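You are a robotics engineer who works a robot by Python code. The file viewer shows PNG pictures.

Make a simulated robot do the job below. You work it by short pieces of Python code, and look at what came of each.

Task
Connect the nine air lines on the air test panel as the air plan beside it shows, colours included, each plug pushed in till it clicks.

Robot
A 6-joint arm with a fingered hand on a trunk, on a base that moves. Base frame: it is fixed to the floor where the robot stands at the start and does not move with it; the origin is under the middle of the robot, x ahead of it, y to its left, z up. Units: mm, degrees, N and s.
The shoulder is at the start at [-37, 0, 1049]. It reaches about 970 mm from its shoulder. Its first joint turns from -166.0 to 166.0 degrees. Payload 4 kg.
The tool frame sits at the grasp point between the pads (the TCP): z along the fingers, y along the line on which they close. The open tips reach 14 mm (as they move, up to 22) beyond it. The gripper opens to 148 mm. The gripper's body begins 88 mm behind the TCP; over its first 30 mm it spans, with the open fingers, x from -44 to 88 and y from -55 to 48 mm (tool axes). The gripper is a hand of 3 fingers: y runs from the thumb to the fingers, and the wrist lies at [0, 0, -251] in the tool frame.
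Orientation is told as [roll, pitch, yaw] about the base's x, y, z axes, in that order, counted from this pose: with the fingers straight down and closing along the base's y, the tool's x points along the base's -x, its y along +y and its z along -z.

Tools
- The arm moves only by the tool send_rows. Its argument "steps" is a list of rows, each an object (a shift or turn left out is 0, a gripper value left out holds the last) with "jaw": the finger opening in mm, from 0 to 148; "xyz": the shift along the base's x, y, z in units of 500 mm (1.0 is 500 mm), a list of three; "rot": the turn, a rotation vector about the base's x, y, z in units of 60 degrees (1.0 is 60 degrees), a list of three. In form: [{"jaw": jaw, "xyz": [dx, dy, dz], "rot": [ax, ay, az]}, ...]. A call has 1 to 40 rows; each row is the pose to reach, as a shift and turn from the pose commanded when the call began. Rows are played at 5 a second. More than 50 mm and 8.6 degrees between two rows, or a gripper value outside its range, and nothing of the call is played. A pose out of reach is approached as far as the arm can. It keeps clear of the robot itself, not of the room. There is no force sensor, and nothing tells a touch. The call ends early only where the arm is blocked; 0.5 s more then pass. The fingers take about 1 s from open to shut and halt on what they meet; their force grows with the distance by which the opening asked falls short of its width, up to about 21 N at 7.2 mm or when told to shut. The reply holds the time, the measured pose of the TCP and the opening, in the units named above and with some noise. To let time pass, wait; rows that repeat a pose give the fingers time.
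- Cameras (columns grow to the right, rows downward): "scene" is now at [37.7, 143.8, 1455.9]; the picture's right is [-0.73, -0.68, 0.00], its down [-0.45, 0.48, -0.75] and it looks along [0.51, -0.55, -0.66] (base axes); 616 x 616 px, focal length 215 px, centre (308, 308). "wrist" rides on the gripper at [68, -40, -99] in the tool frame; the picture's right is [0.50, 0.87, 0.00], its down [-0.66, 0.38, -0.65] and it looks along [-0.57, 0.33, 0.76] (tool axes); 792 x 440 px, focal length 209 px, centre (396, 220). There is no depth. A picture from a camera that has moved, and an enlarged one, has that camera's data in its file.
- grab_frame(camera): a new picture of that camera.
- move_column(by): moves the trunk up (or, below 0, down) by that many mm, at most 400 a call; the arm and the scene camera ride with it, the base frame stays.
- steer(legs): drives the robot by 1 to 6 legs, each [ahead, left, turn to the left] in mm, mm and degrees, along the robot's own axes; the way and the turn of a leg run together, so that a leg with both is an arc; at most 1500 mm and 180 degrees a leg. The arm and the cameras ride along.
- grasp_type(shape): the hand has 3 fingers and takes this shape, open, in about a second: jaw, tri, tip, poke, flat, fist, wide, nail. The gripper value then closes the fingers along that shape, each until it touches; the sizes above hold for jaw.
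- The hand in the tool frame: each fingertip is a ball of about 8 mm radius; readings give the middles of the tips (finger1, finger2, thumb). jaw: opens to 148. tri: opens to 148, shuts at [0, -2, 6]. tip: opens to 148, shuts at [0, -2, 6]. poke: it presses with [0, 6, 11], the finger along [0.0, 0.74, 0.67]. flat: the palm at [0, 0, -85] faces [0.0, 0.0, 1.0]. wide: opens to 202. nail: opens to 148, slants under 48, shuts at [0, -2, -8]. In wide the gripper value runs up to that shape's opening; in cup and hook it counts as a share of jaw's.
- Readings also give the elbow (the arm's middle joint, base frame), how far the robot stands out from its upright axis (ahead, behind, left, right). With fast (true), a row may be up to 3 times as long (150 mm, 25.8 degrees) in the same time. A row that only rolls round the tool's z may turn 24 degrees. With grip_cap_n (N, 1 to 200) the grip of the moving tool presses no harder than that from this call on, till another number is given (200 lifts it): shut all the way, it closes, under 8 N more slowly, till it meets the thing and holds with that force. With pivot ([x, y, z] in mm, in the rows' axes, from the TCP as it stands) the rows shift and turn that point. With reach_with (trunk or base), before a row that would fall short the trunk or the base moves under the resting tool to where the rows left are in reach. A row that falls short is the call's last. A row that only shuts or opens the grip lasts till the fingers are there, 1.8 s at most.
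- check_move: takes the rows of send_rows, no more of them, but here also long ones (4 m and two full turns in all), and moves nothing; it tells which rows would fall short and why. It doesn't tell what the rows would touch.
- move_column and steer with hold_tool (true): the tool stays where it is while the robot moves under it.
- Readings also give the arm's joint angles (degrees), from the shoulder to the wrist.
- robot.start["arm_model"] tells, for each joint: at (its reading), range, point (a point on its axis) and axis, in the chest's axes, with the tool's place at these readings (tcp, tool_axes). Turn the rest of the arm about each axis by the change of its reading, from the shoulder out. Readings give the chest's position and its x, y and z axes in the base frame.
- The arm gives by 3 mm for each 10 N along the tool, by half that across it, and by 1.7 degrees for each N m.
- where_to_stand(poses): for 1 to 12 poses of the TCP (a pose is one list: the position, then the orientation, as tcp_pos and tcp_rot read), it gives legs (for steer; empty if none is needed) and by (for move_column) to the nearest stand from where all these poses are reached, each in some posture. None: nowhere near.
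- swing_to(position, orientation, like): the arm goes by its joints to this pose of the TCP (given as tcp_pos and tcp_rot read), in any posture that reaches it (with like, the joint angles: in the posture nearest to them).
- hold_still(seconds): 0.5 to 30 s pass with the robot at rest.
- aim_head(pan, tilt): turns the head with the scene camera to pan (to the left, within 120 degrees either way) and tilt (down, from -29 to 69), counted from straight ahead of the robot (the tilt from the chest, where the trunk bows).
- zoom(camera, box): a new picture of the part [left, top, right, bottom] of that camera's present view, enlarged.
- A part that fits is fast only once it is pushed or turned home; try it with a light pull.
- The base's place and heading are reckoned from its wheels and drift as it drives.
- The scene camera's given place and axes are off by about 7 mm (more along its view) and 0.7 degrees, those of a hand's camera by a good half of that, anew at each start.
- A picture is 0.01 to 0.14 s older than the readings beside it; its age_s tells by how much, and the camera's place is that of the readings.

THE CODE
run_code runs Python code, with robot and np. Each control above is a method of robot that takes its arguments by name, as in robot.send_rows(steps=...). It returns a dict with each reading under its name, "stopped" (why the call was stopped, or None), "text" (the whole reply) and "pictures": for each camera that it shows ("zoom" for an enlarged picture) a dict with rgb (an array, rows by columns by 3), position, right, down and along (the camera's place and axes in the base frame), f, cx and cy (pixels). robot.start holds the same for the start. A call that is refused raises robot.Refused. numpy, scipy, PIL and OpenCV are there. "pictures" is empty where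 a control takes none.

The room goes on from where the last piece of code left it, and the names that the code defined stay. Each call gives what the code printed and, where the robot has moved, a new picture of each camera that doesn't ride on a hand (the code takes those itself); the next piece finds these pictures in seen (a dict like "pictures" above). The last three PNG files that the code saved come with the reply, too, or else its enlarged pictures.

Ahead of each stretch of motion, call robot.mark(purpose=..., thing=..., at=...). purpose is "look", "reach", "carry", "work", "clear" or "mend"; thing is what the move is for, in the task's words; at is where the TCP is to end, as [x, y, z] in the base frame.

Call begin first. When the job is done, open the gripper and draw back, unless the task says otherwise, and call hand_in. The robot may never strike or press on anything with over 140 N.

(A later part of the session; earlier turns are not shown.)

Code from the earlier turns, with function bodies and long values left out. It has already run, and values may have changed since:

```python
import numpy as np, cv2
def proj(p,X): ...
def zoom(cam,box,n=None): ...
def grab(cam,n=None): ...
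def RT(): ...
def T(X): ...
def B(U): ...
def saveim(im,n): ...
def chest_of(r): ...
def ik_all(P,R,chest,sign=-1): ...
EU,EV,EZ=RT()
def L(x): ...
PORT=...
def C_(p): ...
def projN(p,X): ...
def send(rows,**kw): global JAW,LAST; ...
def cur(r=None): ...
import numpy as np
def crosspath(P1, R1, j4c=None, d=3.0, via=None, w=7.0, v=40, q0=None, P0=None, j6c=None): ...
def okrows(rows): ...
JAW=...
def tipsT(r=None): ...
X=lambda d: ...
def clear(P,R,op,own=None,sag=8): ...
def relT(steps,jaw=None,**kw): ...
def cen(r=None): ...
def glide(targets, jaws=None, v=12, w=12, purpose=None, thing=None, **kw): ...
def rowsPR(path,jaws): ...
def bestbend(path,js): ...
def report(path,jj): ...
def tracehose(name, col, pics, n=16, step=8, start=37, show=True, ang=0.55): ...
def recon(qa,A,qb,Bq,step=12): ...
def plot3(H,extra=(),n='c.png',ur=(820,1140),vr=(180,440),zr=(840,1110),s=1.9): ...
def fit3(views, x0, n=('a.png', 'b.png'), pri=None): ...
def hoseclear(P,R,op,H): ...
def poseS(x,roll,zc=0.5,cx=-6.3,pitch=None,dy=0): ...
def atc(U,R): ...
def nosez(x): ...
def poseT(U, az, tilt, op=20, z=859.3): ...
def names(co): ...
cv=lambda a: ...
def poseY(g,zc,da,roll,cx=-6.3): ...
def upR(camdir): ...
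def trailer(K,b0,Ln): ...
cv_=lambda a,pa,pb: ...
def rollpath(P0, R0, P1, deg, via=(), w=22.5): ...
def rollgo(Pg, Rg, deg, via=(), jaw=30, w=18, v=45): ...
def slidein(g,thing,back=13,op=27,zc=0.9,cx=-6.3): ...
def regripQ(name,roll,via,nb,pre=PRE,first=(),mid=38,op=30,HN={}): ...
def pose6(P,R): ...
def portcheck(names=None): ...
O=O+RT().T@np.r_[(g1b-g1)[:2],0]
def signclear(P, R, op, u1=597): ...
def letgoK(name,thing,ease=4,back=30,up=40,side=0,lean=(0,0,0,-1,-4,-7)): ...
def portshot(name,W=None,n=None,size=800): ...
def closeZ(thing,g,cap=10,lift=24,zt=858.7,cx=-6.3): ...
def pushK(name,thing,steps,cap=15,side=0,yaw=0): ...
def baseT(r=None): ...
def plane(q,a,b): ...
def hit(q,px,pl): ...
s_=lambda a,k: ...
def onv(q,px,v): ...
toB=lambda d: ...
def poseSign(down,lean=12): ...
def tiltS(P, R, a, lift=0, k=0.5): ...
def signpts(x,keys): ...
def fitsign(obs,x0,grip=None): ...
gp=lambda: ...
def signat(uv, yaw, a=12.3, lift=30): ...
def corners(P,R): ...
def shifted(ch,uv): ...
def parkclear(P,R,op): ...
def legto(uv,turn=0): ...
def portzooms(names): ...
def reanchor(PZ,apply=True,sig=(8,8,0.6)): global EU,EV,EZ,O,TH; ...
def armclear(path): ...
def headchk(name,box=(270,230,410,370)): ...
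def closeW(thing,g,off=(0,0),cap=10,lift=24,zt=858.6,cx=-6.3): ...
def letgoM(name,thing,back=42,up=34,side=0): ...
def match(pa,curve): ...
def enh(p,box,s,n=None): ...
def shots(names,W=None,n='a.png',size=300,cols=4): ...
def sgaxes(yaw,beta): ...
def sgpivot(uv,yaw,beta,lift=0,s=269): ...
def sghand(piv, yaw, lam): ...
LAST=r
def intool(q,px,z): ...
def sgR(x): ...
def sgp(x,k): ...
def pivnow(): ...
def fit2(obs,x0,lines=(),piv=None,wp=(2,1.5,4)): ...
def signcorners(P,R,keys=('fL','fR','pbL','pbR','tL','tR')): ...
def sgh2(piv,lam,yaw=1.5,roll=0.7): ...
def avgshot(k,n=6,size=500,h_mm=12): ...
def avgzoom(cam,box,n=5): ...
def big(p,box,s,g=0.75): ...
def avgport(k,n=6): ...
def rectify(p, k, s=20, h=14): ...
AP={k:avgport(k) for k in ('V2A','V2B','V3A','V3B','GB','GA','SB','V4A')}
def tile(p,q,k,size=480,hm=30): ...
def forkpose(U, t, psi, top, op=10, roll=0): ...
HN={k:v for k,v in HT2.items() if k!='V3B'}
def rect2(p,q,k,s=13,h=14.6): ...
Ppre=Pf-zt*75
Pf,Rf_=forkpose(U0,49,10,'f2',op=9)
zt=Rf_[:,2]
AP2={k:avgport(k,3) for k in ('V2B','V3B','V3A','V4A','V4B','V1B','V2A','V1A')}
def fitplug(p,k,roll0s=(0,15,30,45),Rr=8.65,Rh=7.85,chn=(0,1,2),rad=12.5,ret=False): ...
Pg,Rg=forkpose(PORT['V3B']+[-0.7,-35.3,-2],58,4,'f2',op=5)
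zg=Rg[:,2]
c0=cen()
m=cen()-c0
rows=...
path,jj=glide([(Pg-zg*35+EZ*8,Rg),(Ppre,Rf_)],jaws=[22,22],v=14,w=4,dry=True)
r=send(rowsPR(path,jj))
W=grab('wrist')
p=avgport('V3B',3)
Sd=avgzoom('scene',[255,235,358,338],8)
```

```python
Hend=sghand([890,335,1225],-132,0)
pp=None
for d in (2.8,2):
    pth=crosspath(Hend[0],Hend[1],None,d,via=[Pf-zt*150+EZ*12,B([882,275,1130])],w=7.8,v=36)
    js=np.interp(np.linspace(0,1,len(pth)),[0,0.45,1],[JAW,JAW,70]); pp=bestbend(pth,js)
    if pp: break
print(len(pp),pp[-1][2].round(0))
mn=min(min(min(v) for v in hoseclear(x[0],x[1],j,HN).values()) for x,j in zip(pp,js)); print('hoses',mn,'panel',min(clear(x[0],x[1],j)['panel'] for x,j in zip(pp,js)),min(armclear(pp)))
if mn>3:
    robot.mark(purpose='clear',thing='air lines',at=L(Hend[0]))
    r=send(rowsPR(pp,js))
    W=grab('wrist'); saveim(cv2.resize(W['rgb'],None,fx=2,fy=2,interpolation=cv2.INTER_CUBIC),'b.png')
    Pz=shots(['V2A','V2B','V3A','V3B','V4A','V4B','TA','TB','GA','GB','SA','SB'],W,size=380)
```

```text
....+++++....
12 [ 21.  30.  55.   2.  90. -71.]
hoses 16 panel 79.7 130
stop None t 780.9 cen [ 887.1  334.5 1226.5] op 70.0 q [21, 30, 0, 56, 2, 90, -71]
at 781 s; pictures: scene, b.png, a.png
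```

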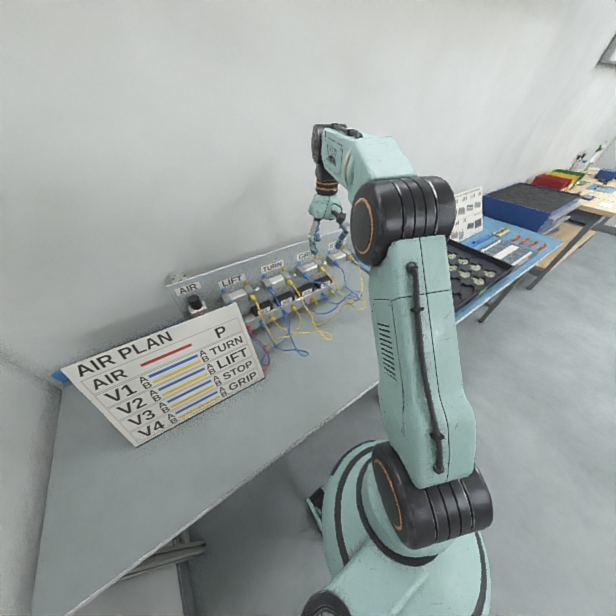

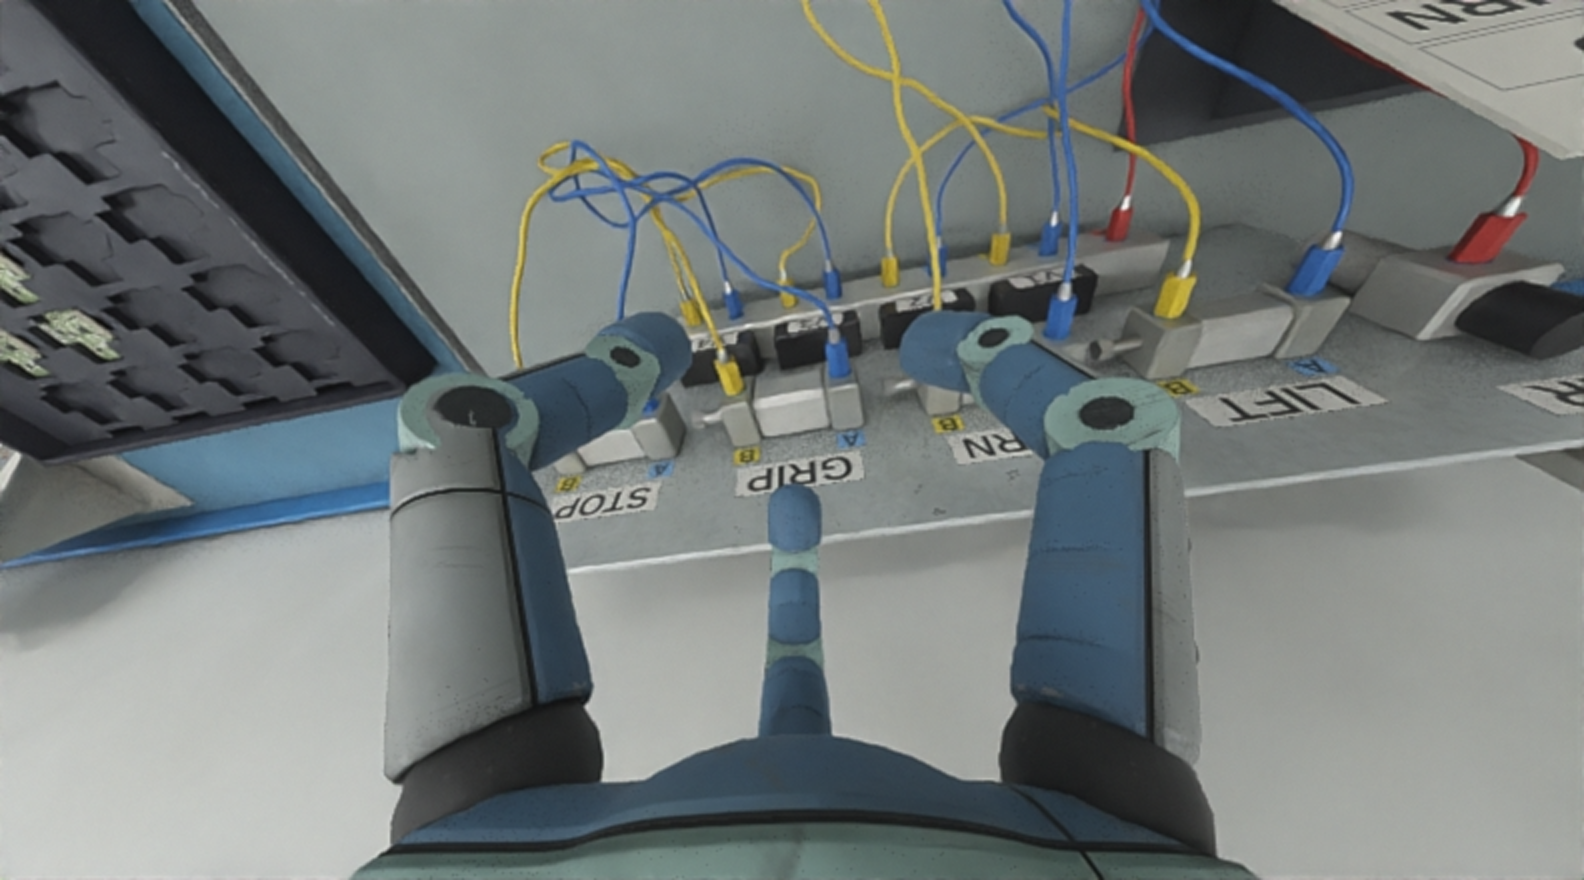

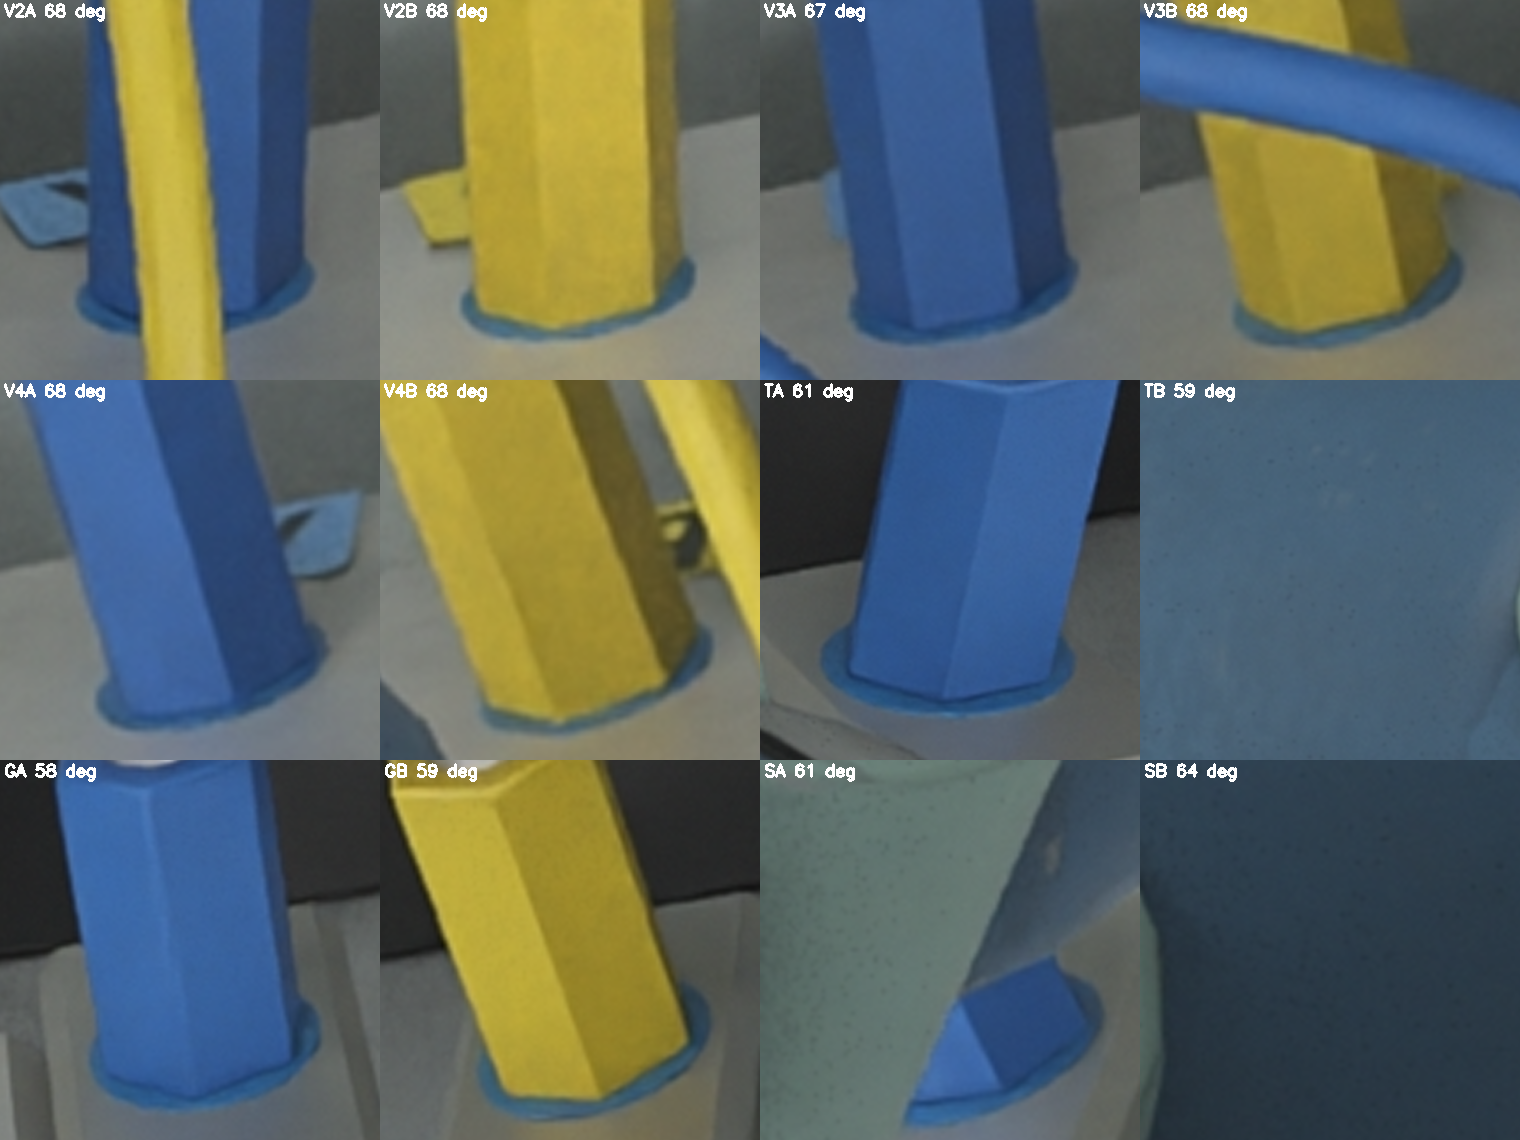

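```python
for k in ('V1B','V2B','V3B','V4B','GB','LB'): fitplug(avgport(k,3),k)
Hend=sghand([820,235,1285],-125,0)
path,jj=glide([Hend],jaws=[110],v=26,w=6,dry=True); report(path,jj); print(okrows(rowsPR(path,jj)))
robot.mark(purpose='clear',thing='air lines',at=L(Hend[0]))
r=send(rowsPR(path,jj))
W=grab('wrist'); saveim(cv2.resize(W['rgb'],None,fx=2,fy=2,interpolation=cv2.INTER_CUBIC),'b.png')
Pz=shots(['TB','TA','GA','GB','LB','V1B','V1A','P','V2A','V2B','V3A','V3B'],W,size=380)
for k in ('TB','GB','V2B','V3B'): fitplug(avgport(k,3),k)
```

```text
V1B view 1.01 2.47 hex off [-0.1 -0.6] gap if centred 0.22 roll 3 rms 9.4
V2B view 0.4 2.47 hex off [ 0.  -0.3] gap if centred 0.1 roll 5 rms 7.3
V3B view -0.21 2.47 hex off [0.2 0.2] gap if centred -0.09 roll 3 rms 5.5
V4B view -0.81 2.47 hex off [-6. 20.] gap if centred -8.02 roll 44 rms 11.2
GB view -0.47 1.63 hex off [0.5 0.2] gap if centred -0.07 roll 42 rms 7.4
LB view 1.35 1.63 hex off [-0.3 -0.2] gap if centred 0.18 roll 57 rms 6.2
7 rows {'panel': 91.3, 'cam': 246.8, 'seated': 99.0, 'table': 373.1} q [ 18.   9.  59.   2.  88. -75.] [ 21.  27.  78.   2.  89. -71.] end [ 18.   9.  78.   2.  89. -75.]
True
stop None t 782.8 cen [ 815.8  241.1 1287. ] op 106.9 q [17, 10, 0, 77, 1, 89, -74]
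TB view 0.04 1.26 hex off [-0.1 -0.8] gap if centred 0.61 roll 57 rms 6.0
GB view -0.54 1.26 hex off [0.3 0.4] gap if centred -0.21 roll 42 rms 7.3
V2B view 0.01 1.8 hex off [-0.5 -2.8] gap if centred 1.55 roll 6 rms 6.4
V3B view -0.37 1.8 hex off [0.4 0. ] gap if centred 0.04 roll 4 rms 6.6
at 783 s; pictures: scene, b.png, a.png
```

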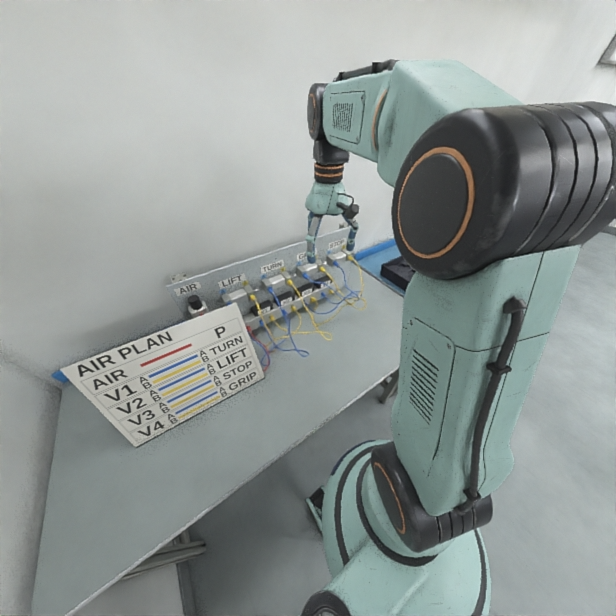

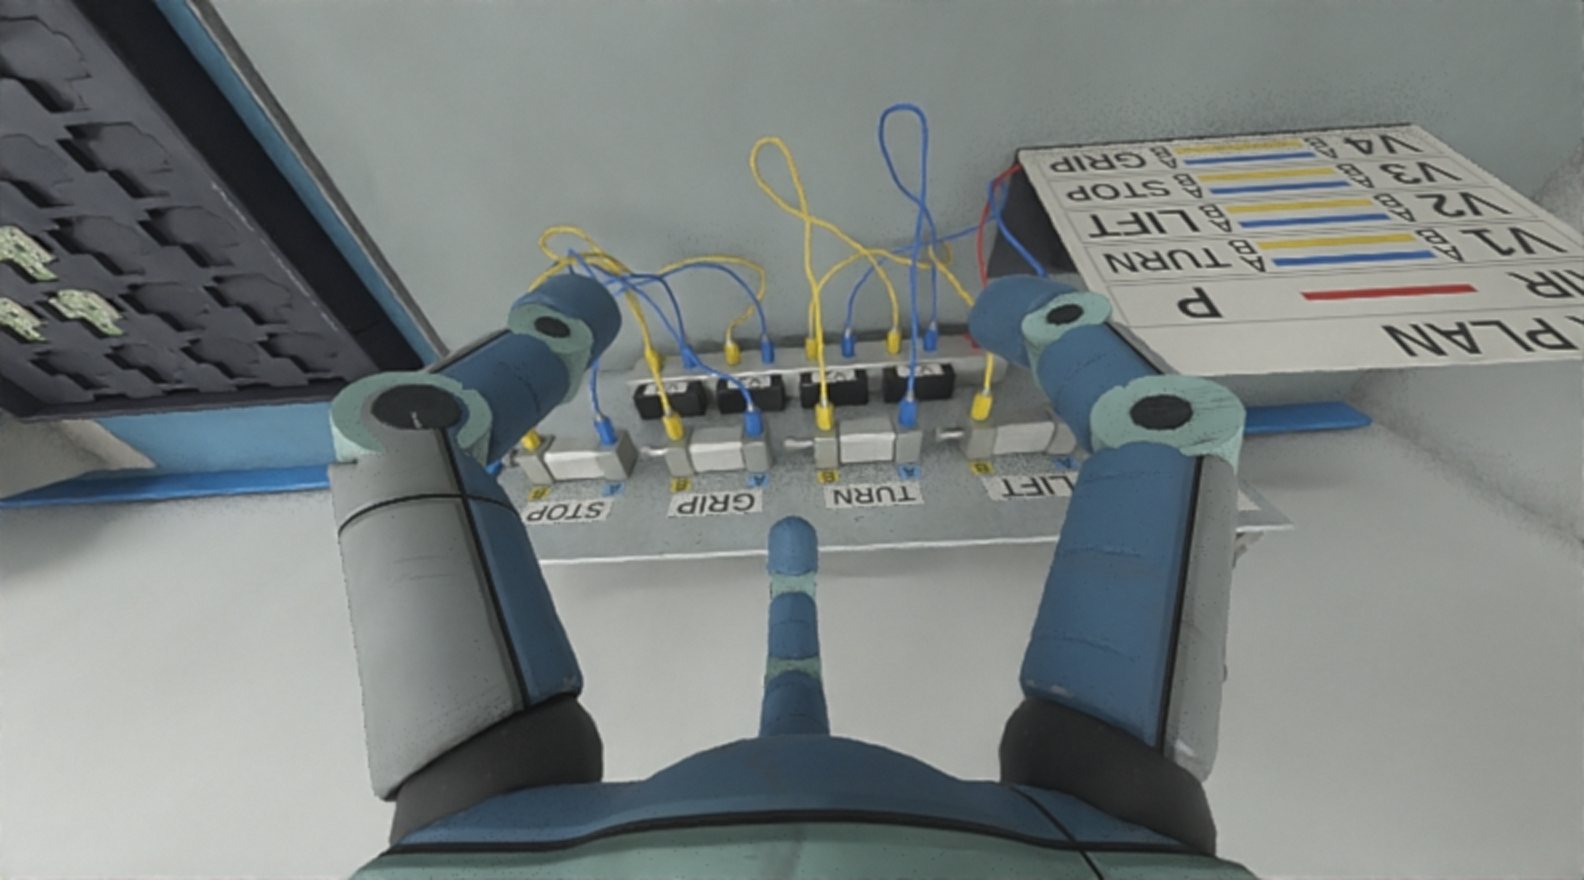

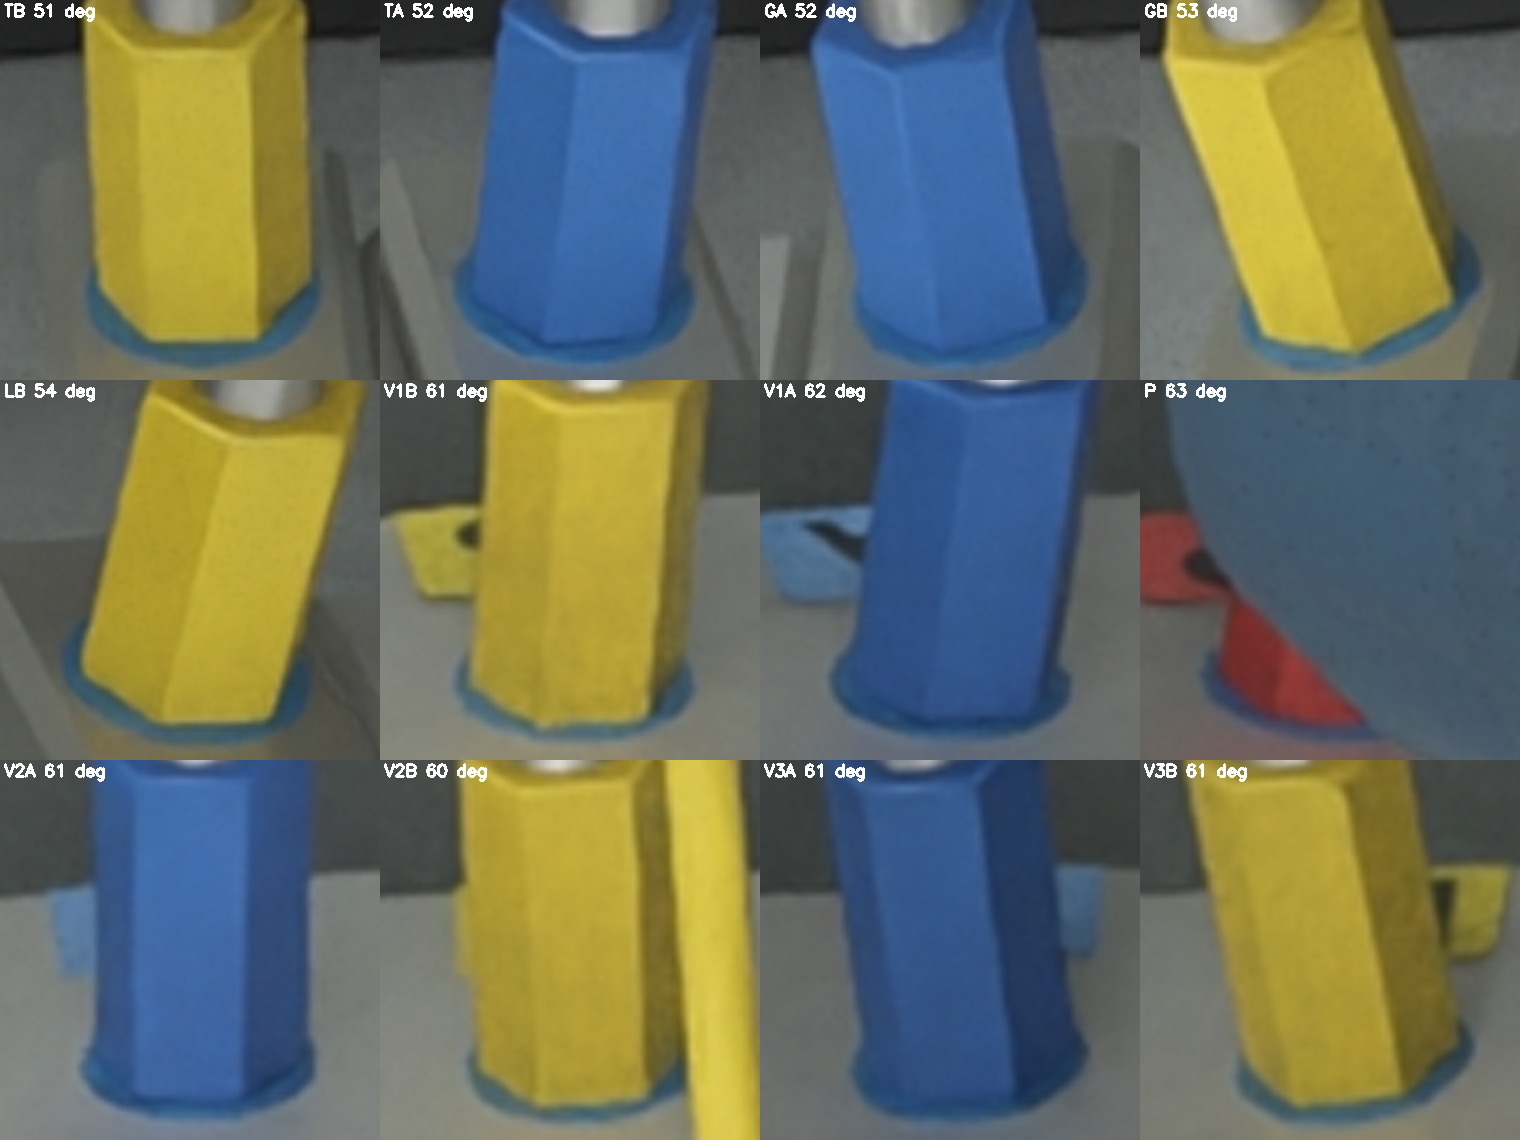

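```python
import io,contextlib
AP3={k:avgport(k,3) for k in ('TB','TA','GA','GB','LB','V1B','V1A','V2A','V2B','V3A','V3B','V4A','V4B','SA','SB')}
FT={}
for nm,D in (('right',AP),('front',AP2),('now',AP3)):
    for k,p in D.items():
        try:
            with contextlib.redirect_stdout(io.StringIO()) as f: x,su,sz=fitplug(p,k,roll0s=(5,25,45),rad=11)
            FT.setdefault(k,[]).append((nm,x,su,sz,f.getvalue().strip()))
        except Exception as ex: pass
for k in FT:
    for e in FT[k]: print(e[0].ljust(5),e[4])
```

```text
right V2A view 1.53 1.77 hex off [-0.8 -1.2] gap if centred 0.59 roll 49 rms 3.6
front V2A view 0.53 0.31 hex off [ 0.  -0.4] gap if centred 0.28 roll 51 rms 6.3
now   V2A view 0.18 1.8 hex off [ 3.  28.2] gap if centred -15.67 roll 47 rms 3.6
right V2B view 1.34 1.77 hex off [-0.6 -0.6] gap if centred 0.36 roll 3 rms 5.1
front V2B view 0.32 0.31 hex off [-0.3 -0.1] gap if centred 0.61 roll 4 rms 10.6
now   V2B view 0.01 1.8 hex off [-0.4 -2.2] gap if centred 1.2 roll 6 rms 5.3
right V3A view 1.09 1.77 hex off [-0.5 -0.3] gap if centred 0.26 roll 1 rms 3.8
front V3A view 0.06 0.31 hex off [-0.1 -0.3] gap if centred 1.14 roll 59 rms 12.0
now   V3A view -0.2 1.8 hex off [-7.1 64.8] gap if centred -35.96 roll 58 rms 3.3
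right V3B view 0.9 1.77 hex off [-0.7 -1.3] gap if centred 0.76 roll 11 rms 5.9
front V3B view -0.15 0.31 hex off [ 0.1 -0.5] gap if centred 1.49 roll 10 rms 15.8
now   V3B view -0.37 1.8 hex off [8.9 2.4] gap if centred -0.32 roll 4 rms 5.2
right GB view 0.72 1.16 hex off [-0.3 -0.5] gap if centred 0.4 roll 40 rms 6.4
now   GB view -0.54 1.26 hex off [ 0.7 -0.4] gap if centred 0.46 roll 41 rms 6.7
right GA view 1.06 1.16 hex off [-0.7 -0.9] gap if centred 0.71 roll 19 rms 3.9
now   GA view -0.23 1.26 hex off [ 0.5 -0. ] gap if centred 0.09 roll 23 rms 5.0
right SB view 0.06 1.16 hex off [-2.1 -3.5] gap if centred 3.13 roll 52 rms 13.4
now   SB view -1.12 1.26 hex off [0.6 0.3] gap if centred 0.12 roll 56 rms 7.5
right V4A view 0.66 1.77 hex off [1.1 0.4] gap if centred -0.4 roll 4 rms 9.7
front V4A view -0.41 0.31 hex off [-0.4  0.7] gap if centred -1.33 roll 50 rms 9.7
now   V4A view -0.59 1.8 hex off [2.7 0.1] gap if centred 0.39 roll 18 rms 8.2
right SA view 0.41 1.16 hex off [ 1.3 -0. ] gap if centred -0.33 roll 7 rms 8.5
now   SA view -0.81 1.26 hex off [-3.5  7.4] gap if centred -5.44 roll 56 rms 6.8
right V1B view 1.77 1.77 hex off [-2.5  0.1] gap if centred 0.66 roll 19 rms 12.1
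front V1B view 0.79 0.31 hex off [-0.4  0. ] gap if centred 0.4 roll 1 rms 6.2
now   V1B view 0.4 1.8 hex off [-0.1 -1.4] gap if centred 0.72 roll 1 rms 6.0
right V1A view 1.96 1.77 hex off [1.7 2.3] gap if centred -1.07 roll 51 rms 11.1
front V1A view 1.0 0.31 hex off [-0.3 -0.4] gap if centred 0.36 roll 4 rms 5.4
now   V1A view 0.57 1.8 hex off [ 42.9 134.6] gap if centred -74.79 roll 3 rms 4.4
right TA view 1.72 1.16 hex off [ 1.4 -0.1] gap if centred -0.53 roll 21 rms 12.2
now   TA view 0.35 1.26 hex off [-0.2 -1.6] gap if centred 1.21 roll 5 rms 4.8
right LA view 2.37 1.16 hex off [0.2 0.3] gap if centred -0.12 roll 55 rms 2.7
right LB view 2.02 1.16 hex off [-0.3 -0.3] gap if centred 0.19 roll 57 rms 5.5
now   LB view 0.62 1.26 hex off [-0.  -0.4] gap if centred 0.26 roll 60 rms 5.1
right P view 2.22 1.77 hex off [-0.3 -0. ] gap if centred 0.1 roll 45 rms 3.0
right AIR view 2.76 1.16 hex off [-1.2  0.1] gap if centred 0.34 roll 6 rms 3.4
front V4B view -0.62 0.31 hex off [2.8 1.1] gap if centred 2.93 roll 49 rms 18.0
now   V4B view -0.76 1.8 hex off [-2.9  7.8] gap if centred -4.28 roll 50 rms 12.4
now   TB view 0.04 1.26 hex off [-0.1 -0.7] gap if centred 0.59 roll 57 rms 5.8
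at 783 s; pictures: 2716_zoom.png, 2717_zoom.png, 2718_zoom.png
```

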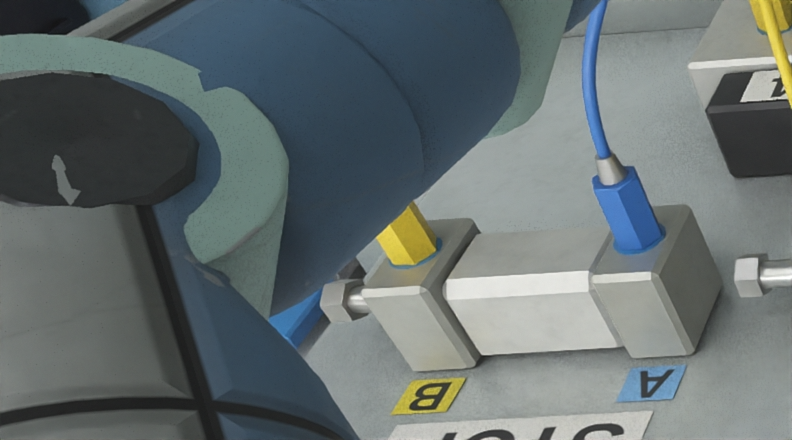

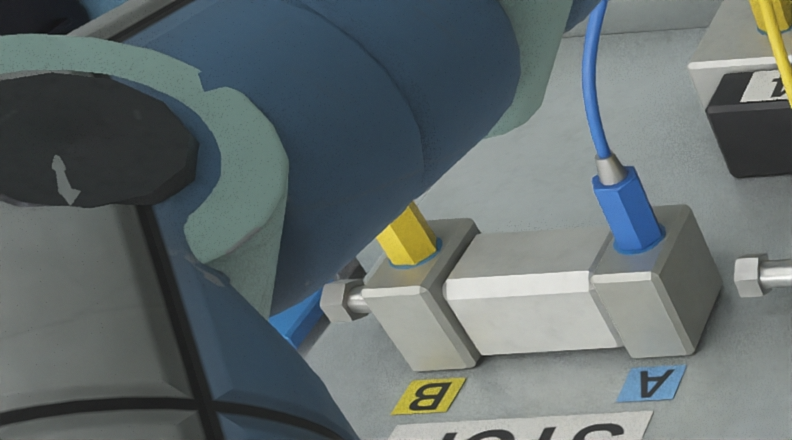

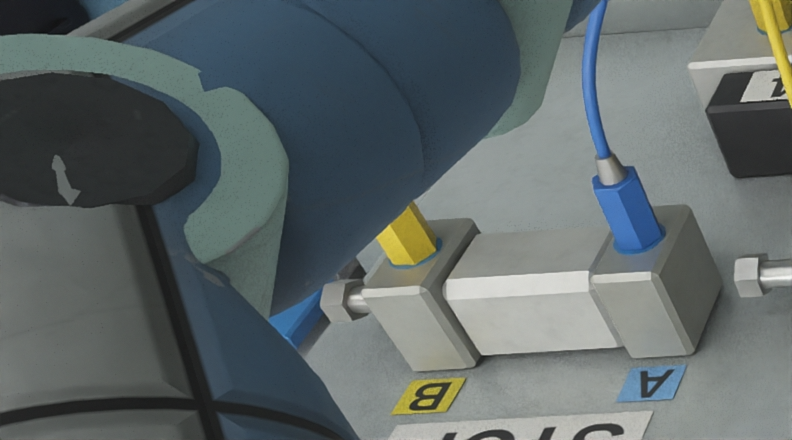

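```python
def multirect(k,n=6,s=13,h=14.6):
    # several enlargements with shifted frames, laid onto the port plane and aligned
    c=np.clip(proj(C_(W),B(PORT[k]-[0,8,0])),[72,43],[720,397]); a=(np.arange(int(2*h*s))+.5)/s-h
    U=PORT[k]+np.stack([*np.broadcast_arrays(a[None,:],0*a[None,:],-a[:,None])],-1).reshape(-1,3); ims=[]
    for i in range(n):
        hw=(62,58,66,54,60,64)[i]; hh=int(hw*440/792); p=zoom('wrist',[c[0]-hw+i,c[1]-hh+i%3,c[0]+hw+i,c[1]+hh+i%3]); q=C_(p)
        px=projN(q,U@RT()+O).reshape(len(a),len(a),2).astype('f4')-0.5; t=cv2.remap(p['rgb'].astype('f4'),px[...,0],px[...,1],cv2.INTER_CUBIC)
        if ims:
            try:
                _,M=cv2.findTransformECC(ims[0][...,0]-.5*ims[0][...,2],t[...,0]-.5*t[...,2],np.eye(2,3,dtype='f4'),cv2.MOTION_TRANSLATION,(3,60,1e-5),None,15)
                t=cv2.warpAffine(t,M,t.shape[1::-1],flags=cv2.INTER_CUBIC|cv2.WARP_INVERSE_MAP,borderMode=cv2.BORDER_REPLICATE)
            except Exception: continue
        ims.append(t)
    t=np.clip(np.mean(ims,0)*1.4,0,255).astype('u1').copy(); d=T(q['position'])-PORT[k]; cv2.putText(t,'%s %.1f %.1f'%(k,d[0]/-d[1],d[2]/-d[1]),(4,20),0,0.6,(255,255,255),2); return t
ks=['LB','TB','GB','SB','TA','GA','SA','V1A','V1B','V3B','V2A','V3A']
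ims=[multirect(k) for k in ks]
saveim(np.vstack([np.hstack(ims[i:i+4]) for i in (0,4,8)]),'a.png')
```

```text
at 783 s; pictures: a.png
```

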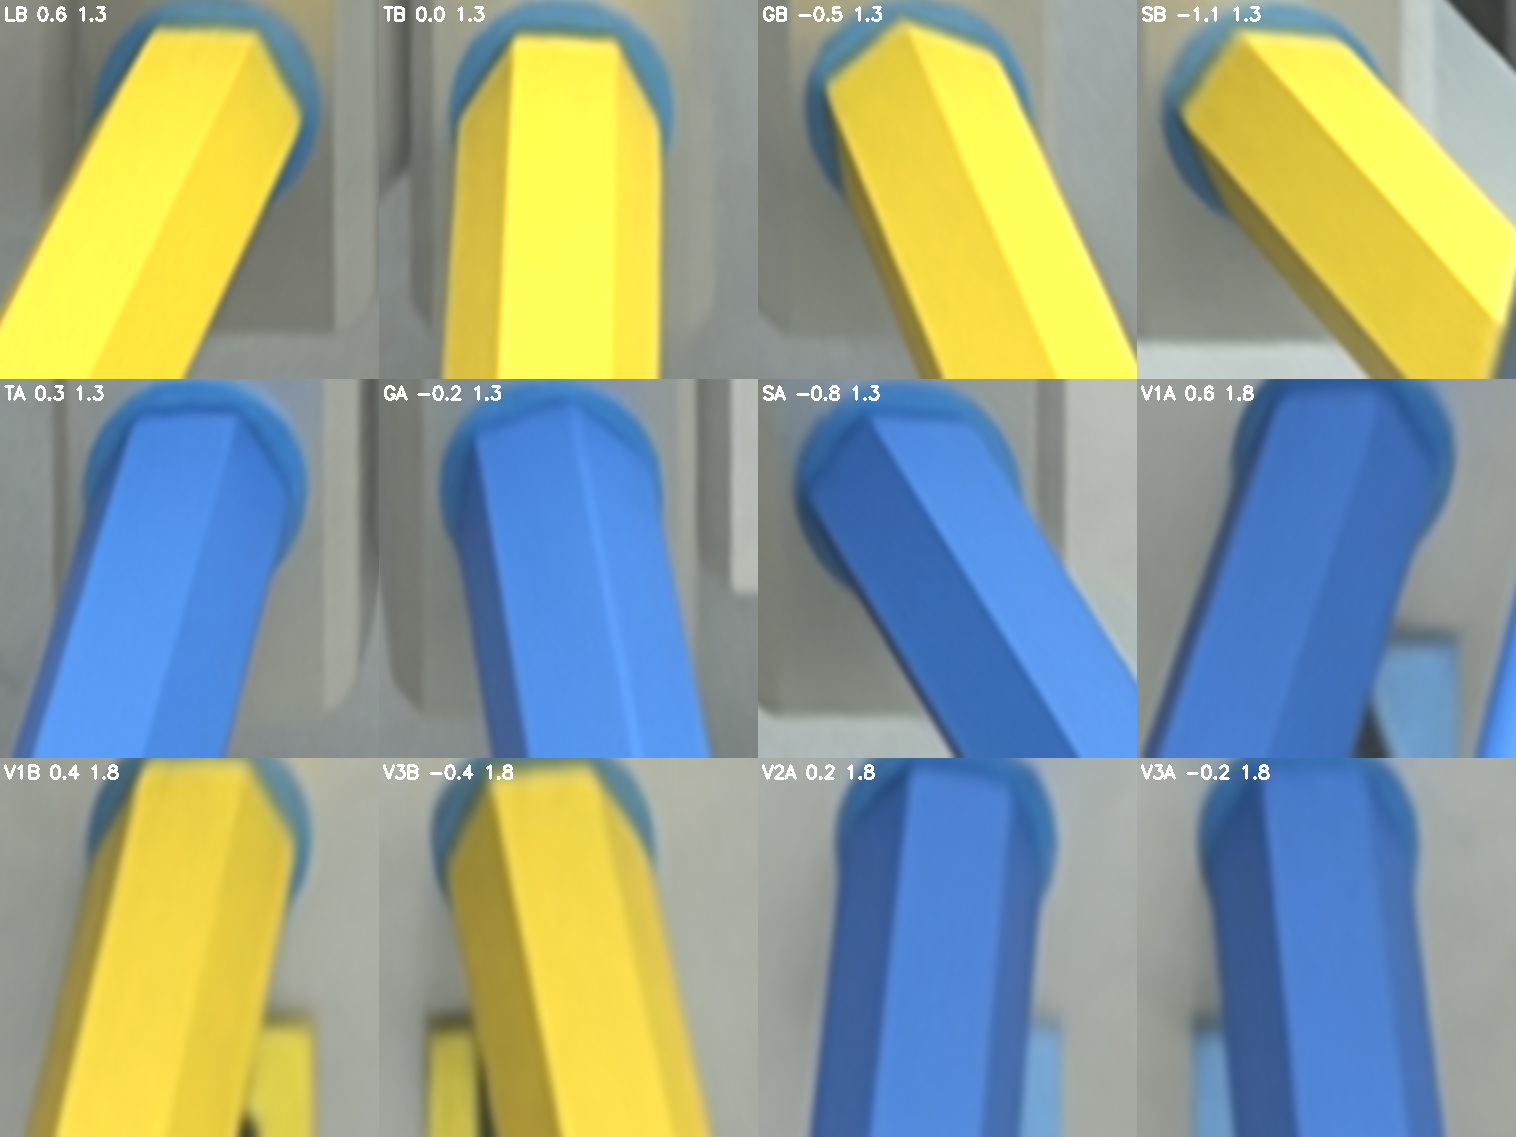

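```python
def shiftcam(p,d):
    p=dict(p); p['position']=np.array(p['position'])+RT().T@np.array(d,float); return p
out=[]
for k in ['LB','TB','GB','SB','TA','GA','SA','V1A','V1B','V2A','V3A','V3B']:
    gs=[]
    for i in range(3):
        c=np.clip(proj(C_(W),B(PORT[k]-[0,8,0])),[72,43],[720,397]); hw=(66,60,54)[i]; hh=int(hw*440/792); p=zoom('wrist',[c[0]-hw,c[1]-hh,c[0]+hw,c[1]+hh])
        p=shiftcam(p,[0,0,-6.5 if PORT[k][2]>1000 else -8.5])
        with contextlib.redirect_stdout(io.StringIO()):
            x,su,sz=fitplug(p,k,roll0s=(5,25,45),rad=13); p=shiftcam(p,[-x[0],0,-x[1]]); x,su,sz=fitplug(p,k,roll0s=(x[4],),rad=12)
        gs.append(-(x[2]*su+x[3]*sz)/(su*su+sz*sz))
    print(k,np.round(gs,2).tolist(),'roll',round(x[4]%60)); out.append(rect2(p,C_(p),k))
saveim(np.vstack([np.hstack(out[i:i+4]) for i in (0,4,8)]),'a.png')
```

```text
LB [0.14, 0.5, 0.65] roll 59
TB [0.89, 0.85, 0.82] roll 56
GB [0.19, 0.06, 0.16] roll 41
SB [-0.07, -0.1, 0.06] roll 56
TA [1.44, 1.39, 1.37] roll 1
GA [0.66, -0.19, 0.36] roll 20
SA [0.18, 0.13, 0.27] roll 58
V1A [1.09, 1.13, 1.11] roll 2
V1B [0.17, 0.1, 0.16] roll 60
V2A [0.78, 0.63, 0.85] roll 48
V3A [0.39, 0.31, 0.5] roll 57
V3B [0.32, 0.43, 0.38] roll 3
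at 783 s; pictures: a.png
```

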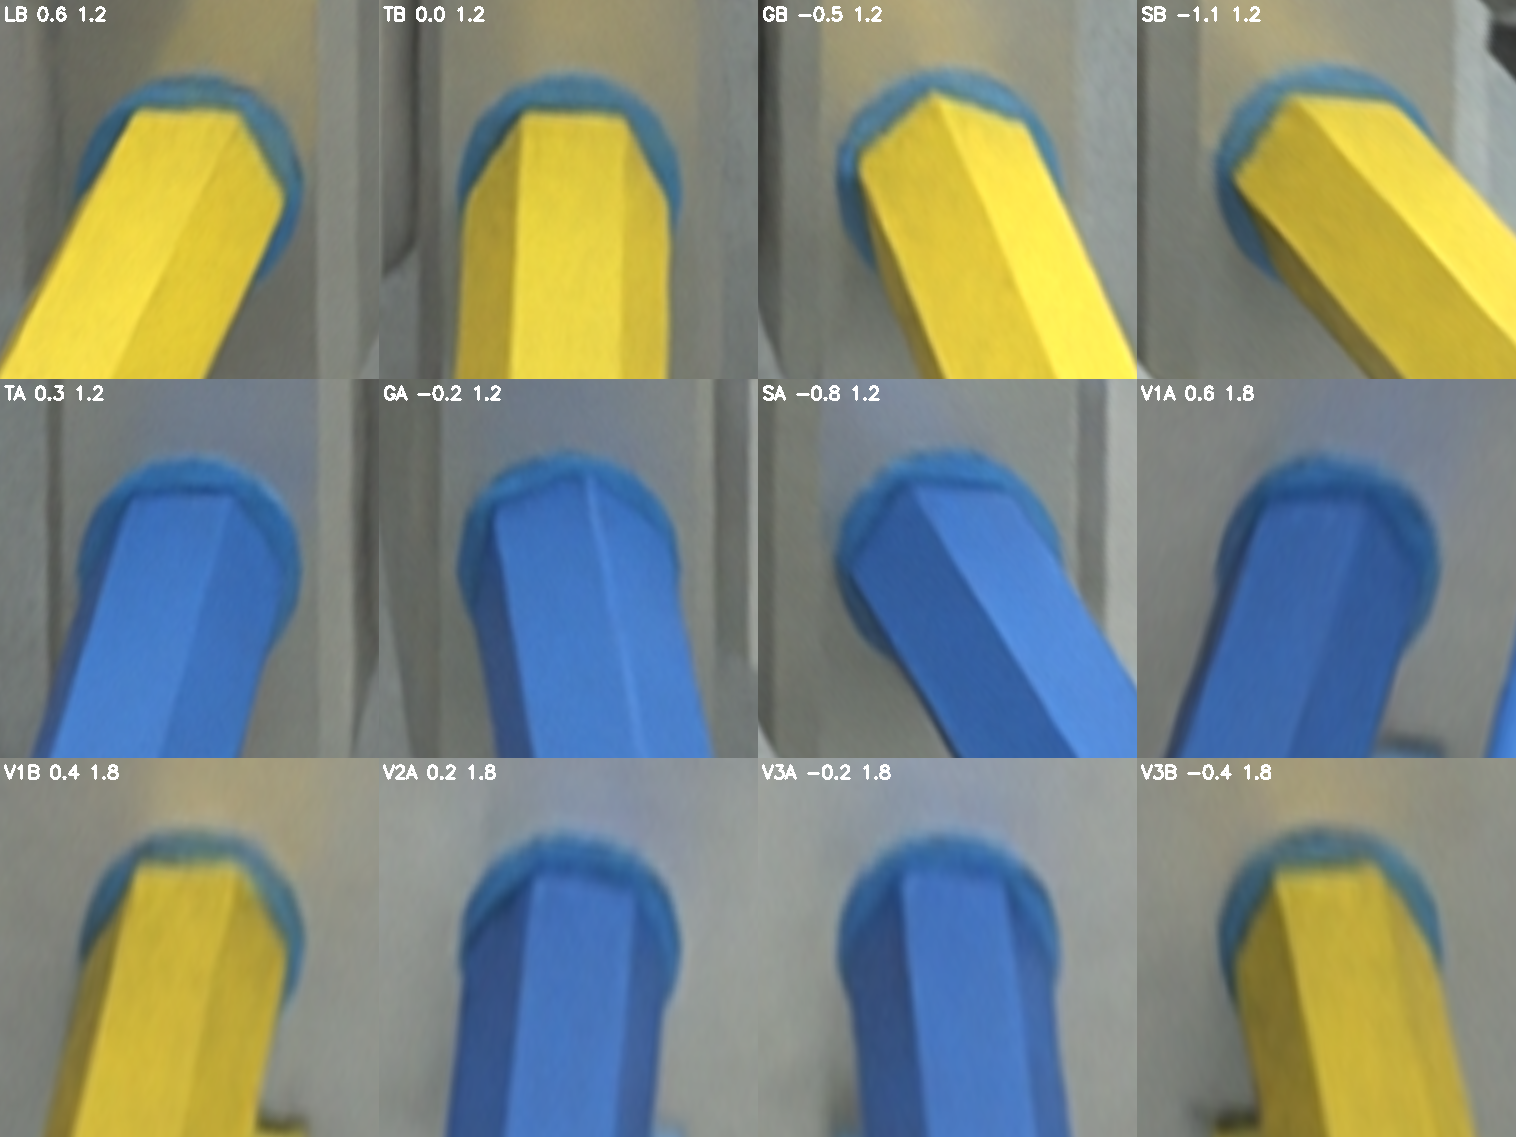

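```python
Zs=zoom('scene',[240,250,350,360]); Zw=zoom('wrist',[340,40,520,230])
HN2={}
for k,c,n in (('TB','y',30),('TA','b',28),('GA','b',16)):
    HN2[k]=tracehose(k,c,[C_(Zs),C_(shiftcam(Zw,[0,0,-6.5]))],n=n,step=8,show=False); print(k,HN2[k][::4].round(0).tolist())
ch=chest_of(LAST)
for t in (45,52,58):
    P,R=forkpose(PORT['TB']+[0,-35.3,0],t,0,'f2',op=5)
    print(t,hoseclear(P,R,20,HN2),clear(P,R,20),np.round(ik_all(P,R,ch,-1)),np.round(ik_all(P-R[:,2]*70,R,ch,-1)))
```

```text
TB [[800.0, 385.0, 1066.0], [800.0, 355.0, 1056.0], [801.0, 329.0, 1038.0], [802.0, 304.0, 1018.0], [806.0, 281.0, 996.0], [805.0, 258.0, 974.0], [811.0, 235.0, 953.0], [820.0, 210.0, 935.0]]
TA [[720.0, 385.0, 1066.0], [718.0, 356.0, 1053.0], [716.0, 329.0, 1035.0], [715.0, 305.0, 1014.0], [710.0, 281.0, 994.0], [704.0, 255.0, 976.0], [702.0, 228.0, 959.0], [703.0, 199.0, 947.0]]
GA [[870.0, 385.0, 1066.0], [885.0, 359.0, 1064.0], [913.0, 348.0, 1053.0], [931.0, 330.0, 1034.0], [947.0, 312.0, 1014.0]]
45 {'TB': (5, 68, 59), 'TA': (37, 86, 96), 'GA': (28, 80, 109)} {'panel': np.float64(11.6), 'cam': np.float64(146.7), 'seated': np.float64(0.6), 'own': None, 'table': np.float64(204.7)} [ 16.  19. 115. -79. -14.   7.] [ 18.   8. 122. -98. -15.  24.]
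52 {'TB': (5, 61, 48), 'TA': (35, 82, 90), 'GA': (28, 78, 109)} {'panel': np.float64(13.8), 'cam': np.float64(148.4), 'seated': np.float64(2.5), 'own': None, 'table': np.float64(204.4)} [ 17.  19. 120. -47. -21. -25.] [ 20.   8. 128. -59. -21. -15.]
58 {'TB': (5, 54, 39), 'TA': (33, 77, 84), 'GA': (28, 76, 109)} {'panel': np.float64(15.8), 'cam': np.float64(148.4), 'seated': np.float64(3.9), 'own': None, 'table': np.float64(204.2)} [ 17.  20. 124. -35. -30. -38.] [ 21.   9. 133. -43. -30. -32.]
at 783 s; pictures: 2827_zoom.png, 2828_zoom.png
```

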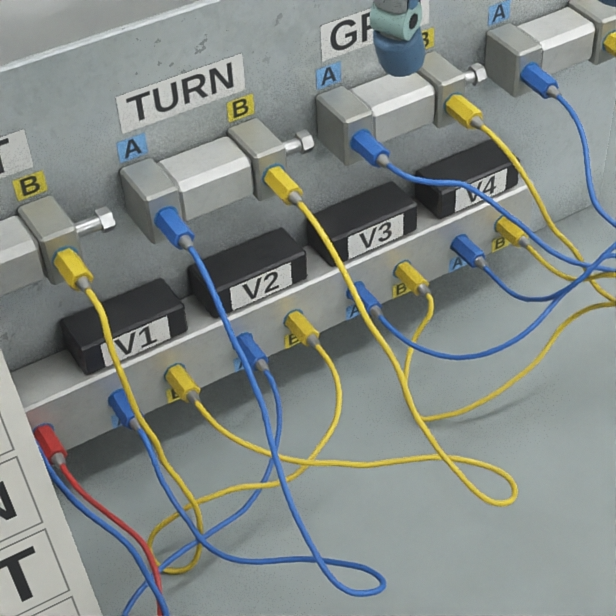

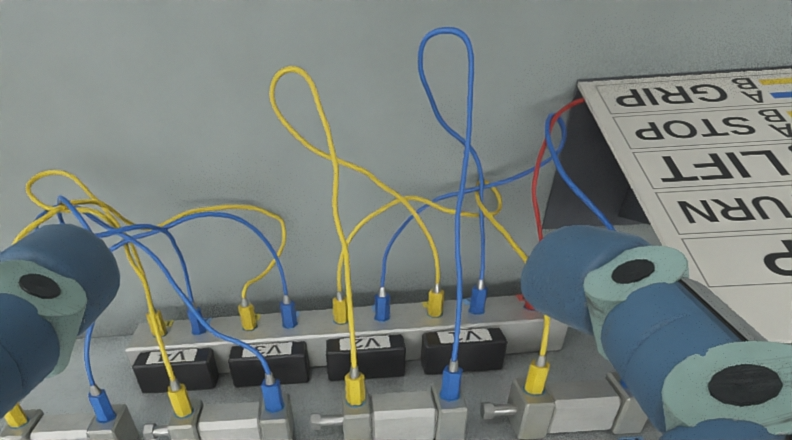

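```python
Pg,Rg=forkpose(PORT['TB']+[0,-34.3,-1],58,0,'f2',op=5); zg=Rg[:,2]; Pp=Pg-zg*28+EZ*4
pp=None
for d in (2.8,2):
    pth=crosspath(Pp,Rg,None,d,via=[B([805,290,1165])],w=7.8,v=30)
    js=np.interp(np.linspace(0,1,len(pth)),[0,0.6,1],[JAW,22,22]); pp=bestbend(pth,js)
    if pp: break
print(len(pp),np.array([x[2] for x in pp]).max(0).round(0),np.array([x[2] for x in pp]).min(0).round(0))
mn=min(min(min(v) for v in hoseclear(x[0],x[1],j,HN2).values()) for x,j in zip(pp,js)); print('hoses',mn,'panel',min(clear(x[0],x[1],j)['panel'] for x,j in zip(pp,js)),min(armclear(pp)))
if mn>3:
    robot.mark(purpose='reach',thing='yellow air line plug at TURN B',at=L(Pg))
    r=send(rowsPR(pp,js)); print((tipsT()-PORT['TB']).round(1))
    W=grab('wrist'); saveim(cv2.resize(W['rgb'],None,fx=2,fy=2,interpolation=cv2.INTER_CUBIC),'a.png')
    p=avgport('TB',3); saveim(tile(p,C_(p),'TB',800),'b.png'); x,su,sz=fitplug(p,'TB'); print('ring',x[:2])
```

```text
....+++++....
12 [ 19.  16. 128.  -2.  83. -35.] [  8.  -1.  81. -38. -30. -71.]
hoses 13 panel 41.1 116
stop None t 785.6 cen [ 800.2  365.4 1087.8] op 21.7 q [19, 16, 0, 128, -38, -31, -36]
[[-16.7 -59.5  14.1]
 [  0.7 -45.5  38.1]
 [ 16.4 -61.   13.8]]
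TB view 0.01 0.05 hex off [-0.2 -0. ] gap if centred 1.45 roll 55 rms 19.6
ring [-1.5 -1.5]
at 786 s; pictures: scene, a.png, b.png
```

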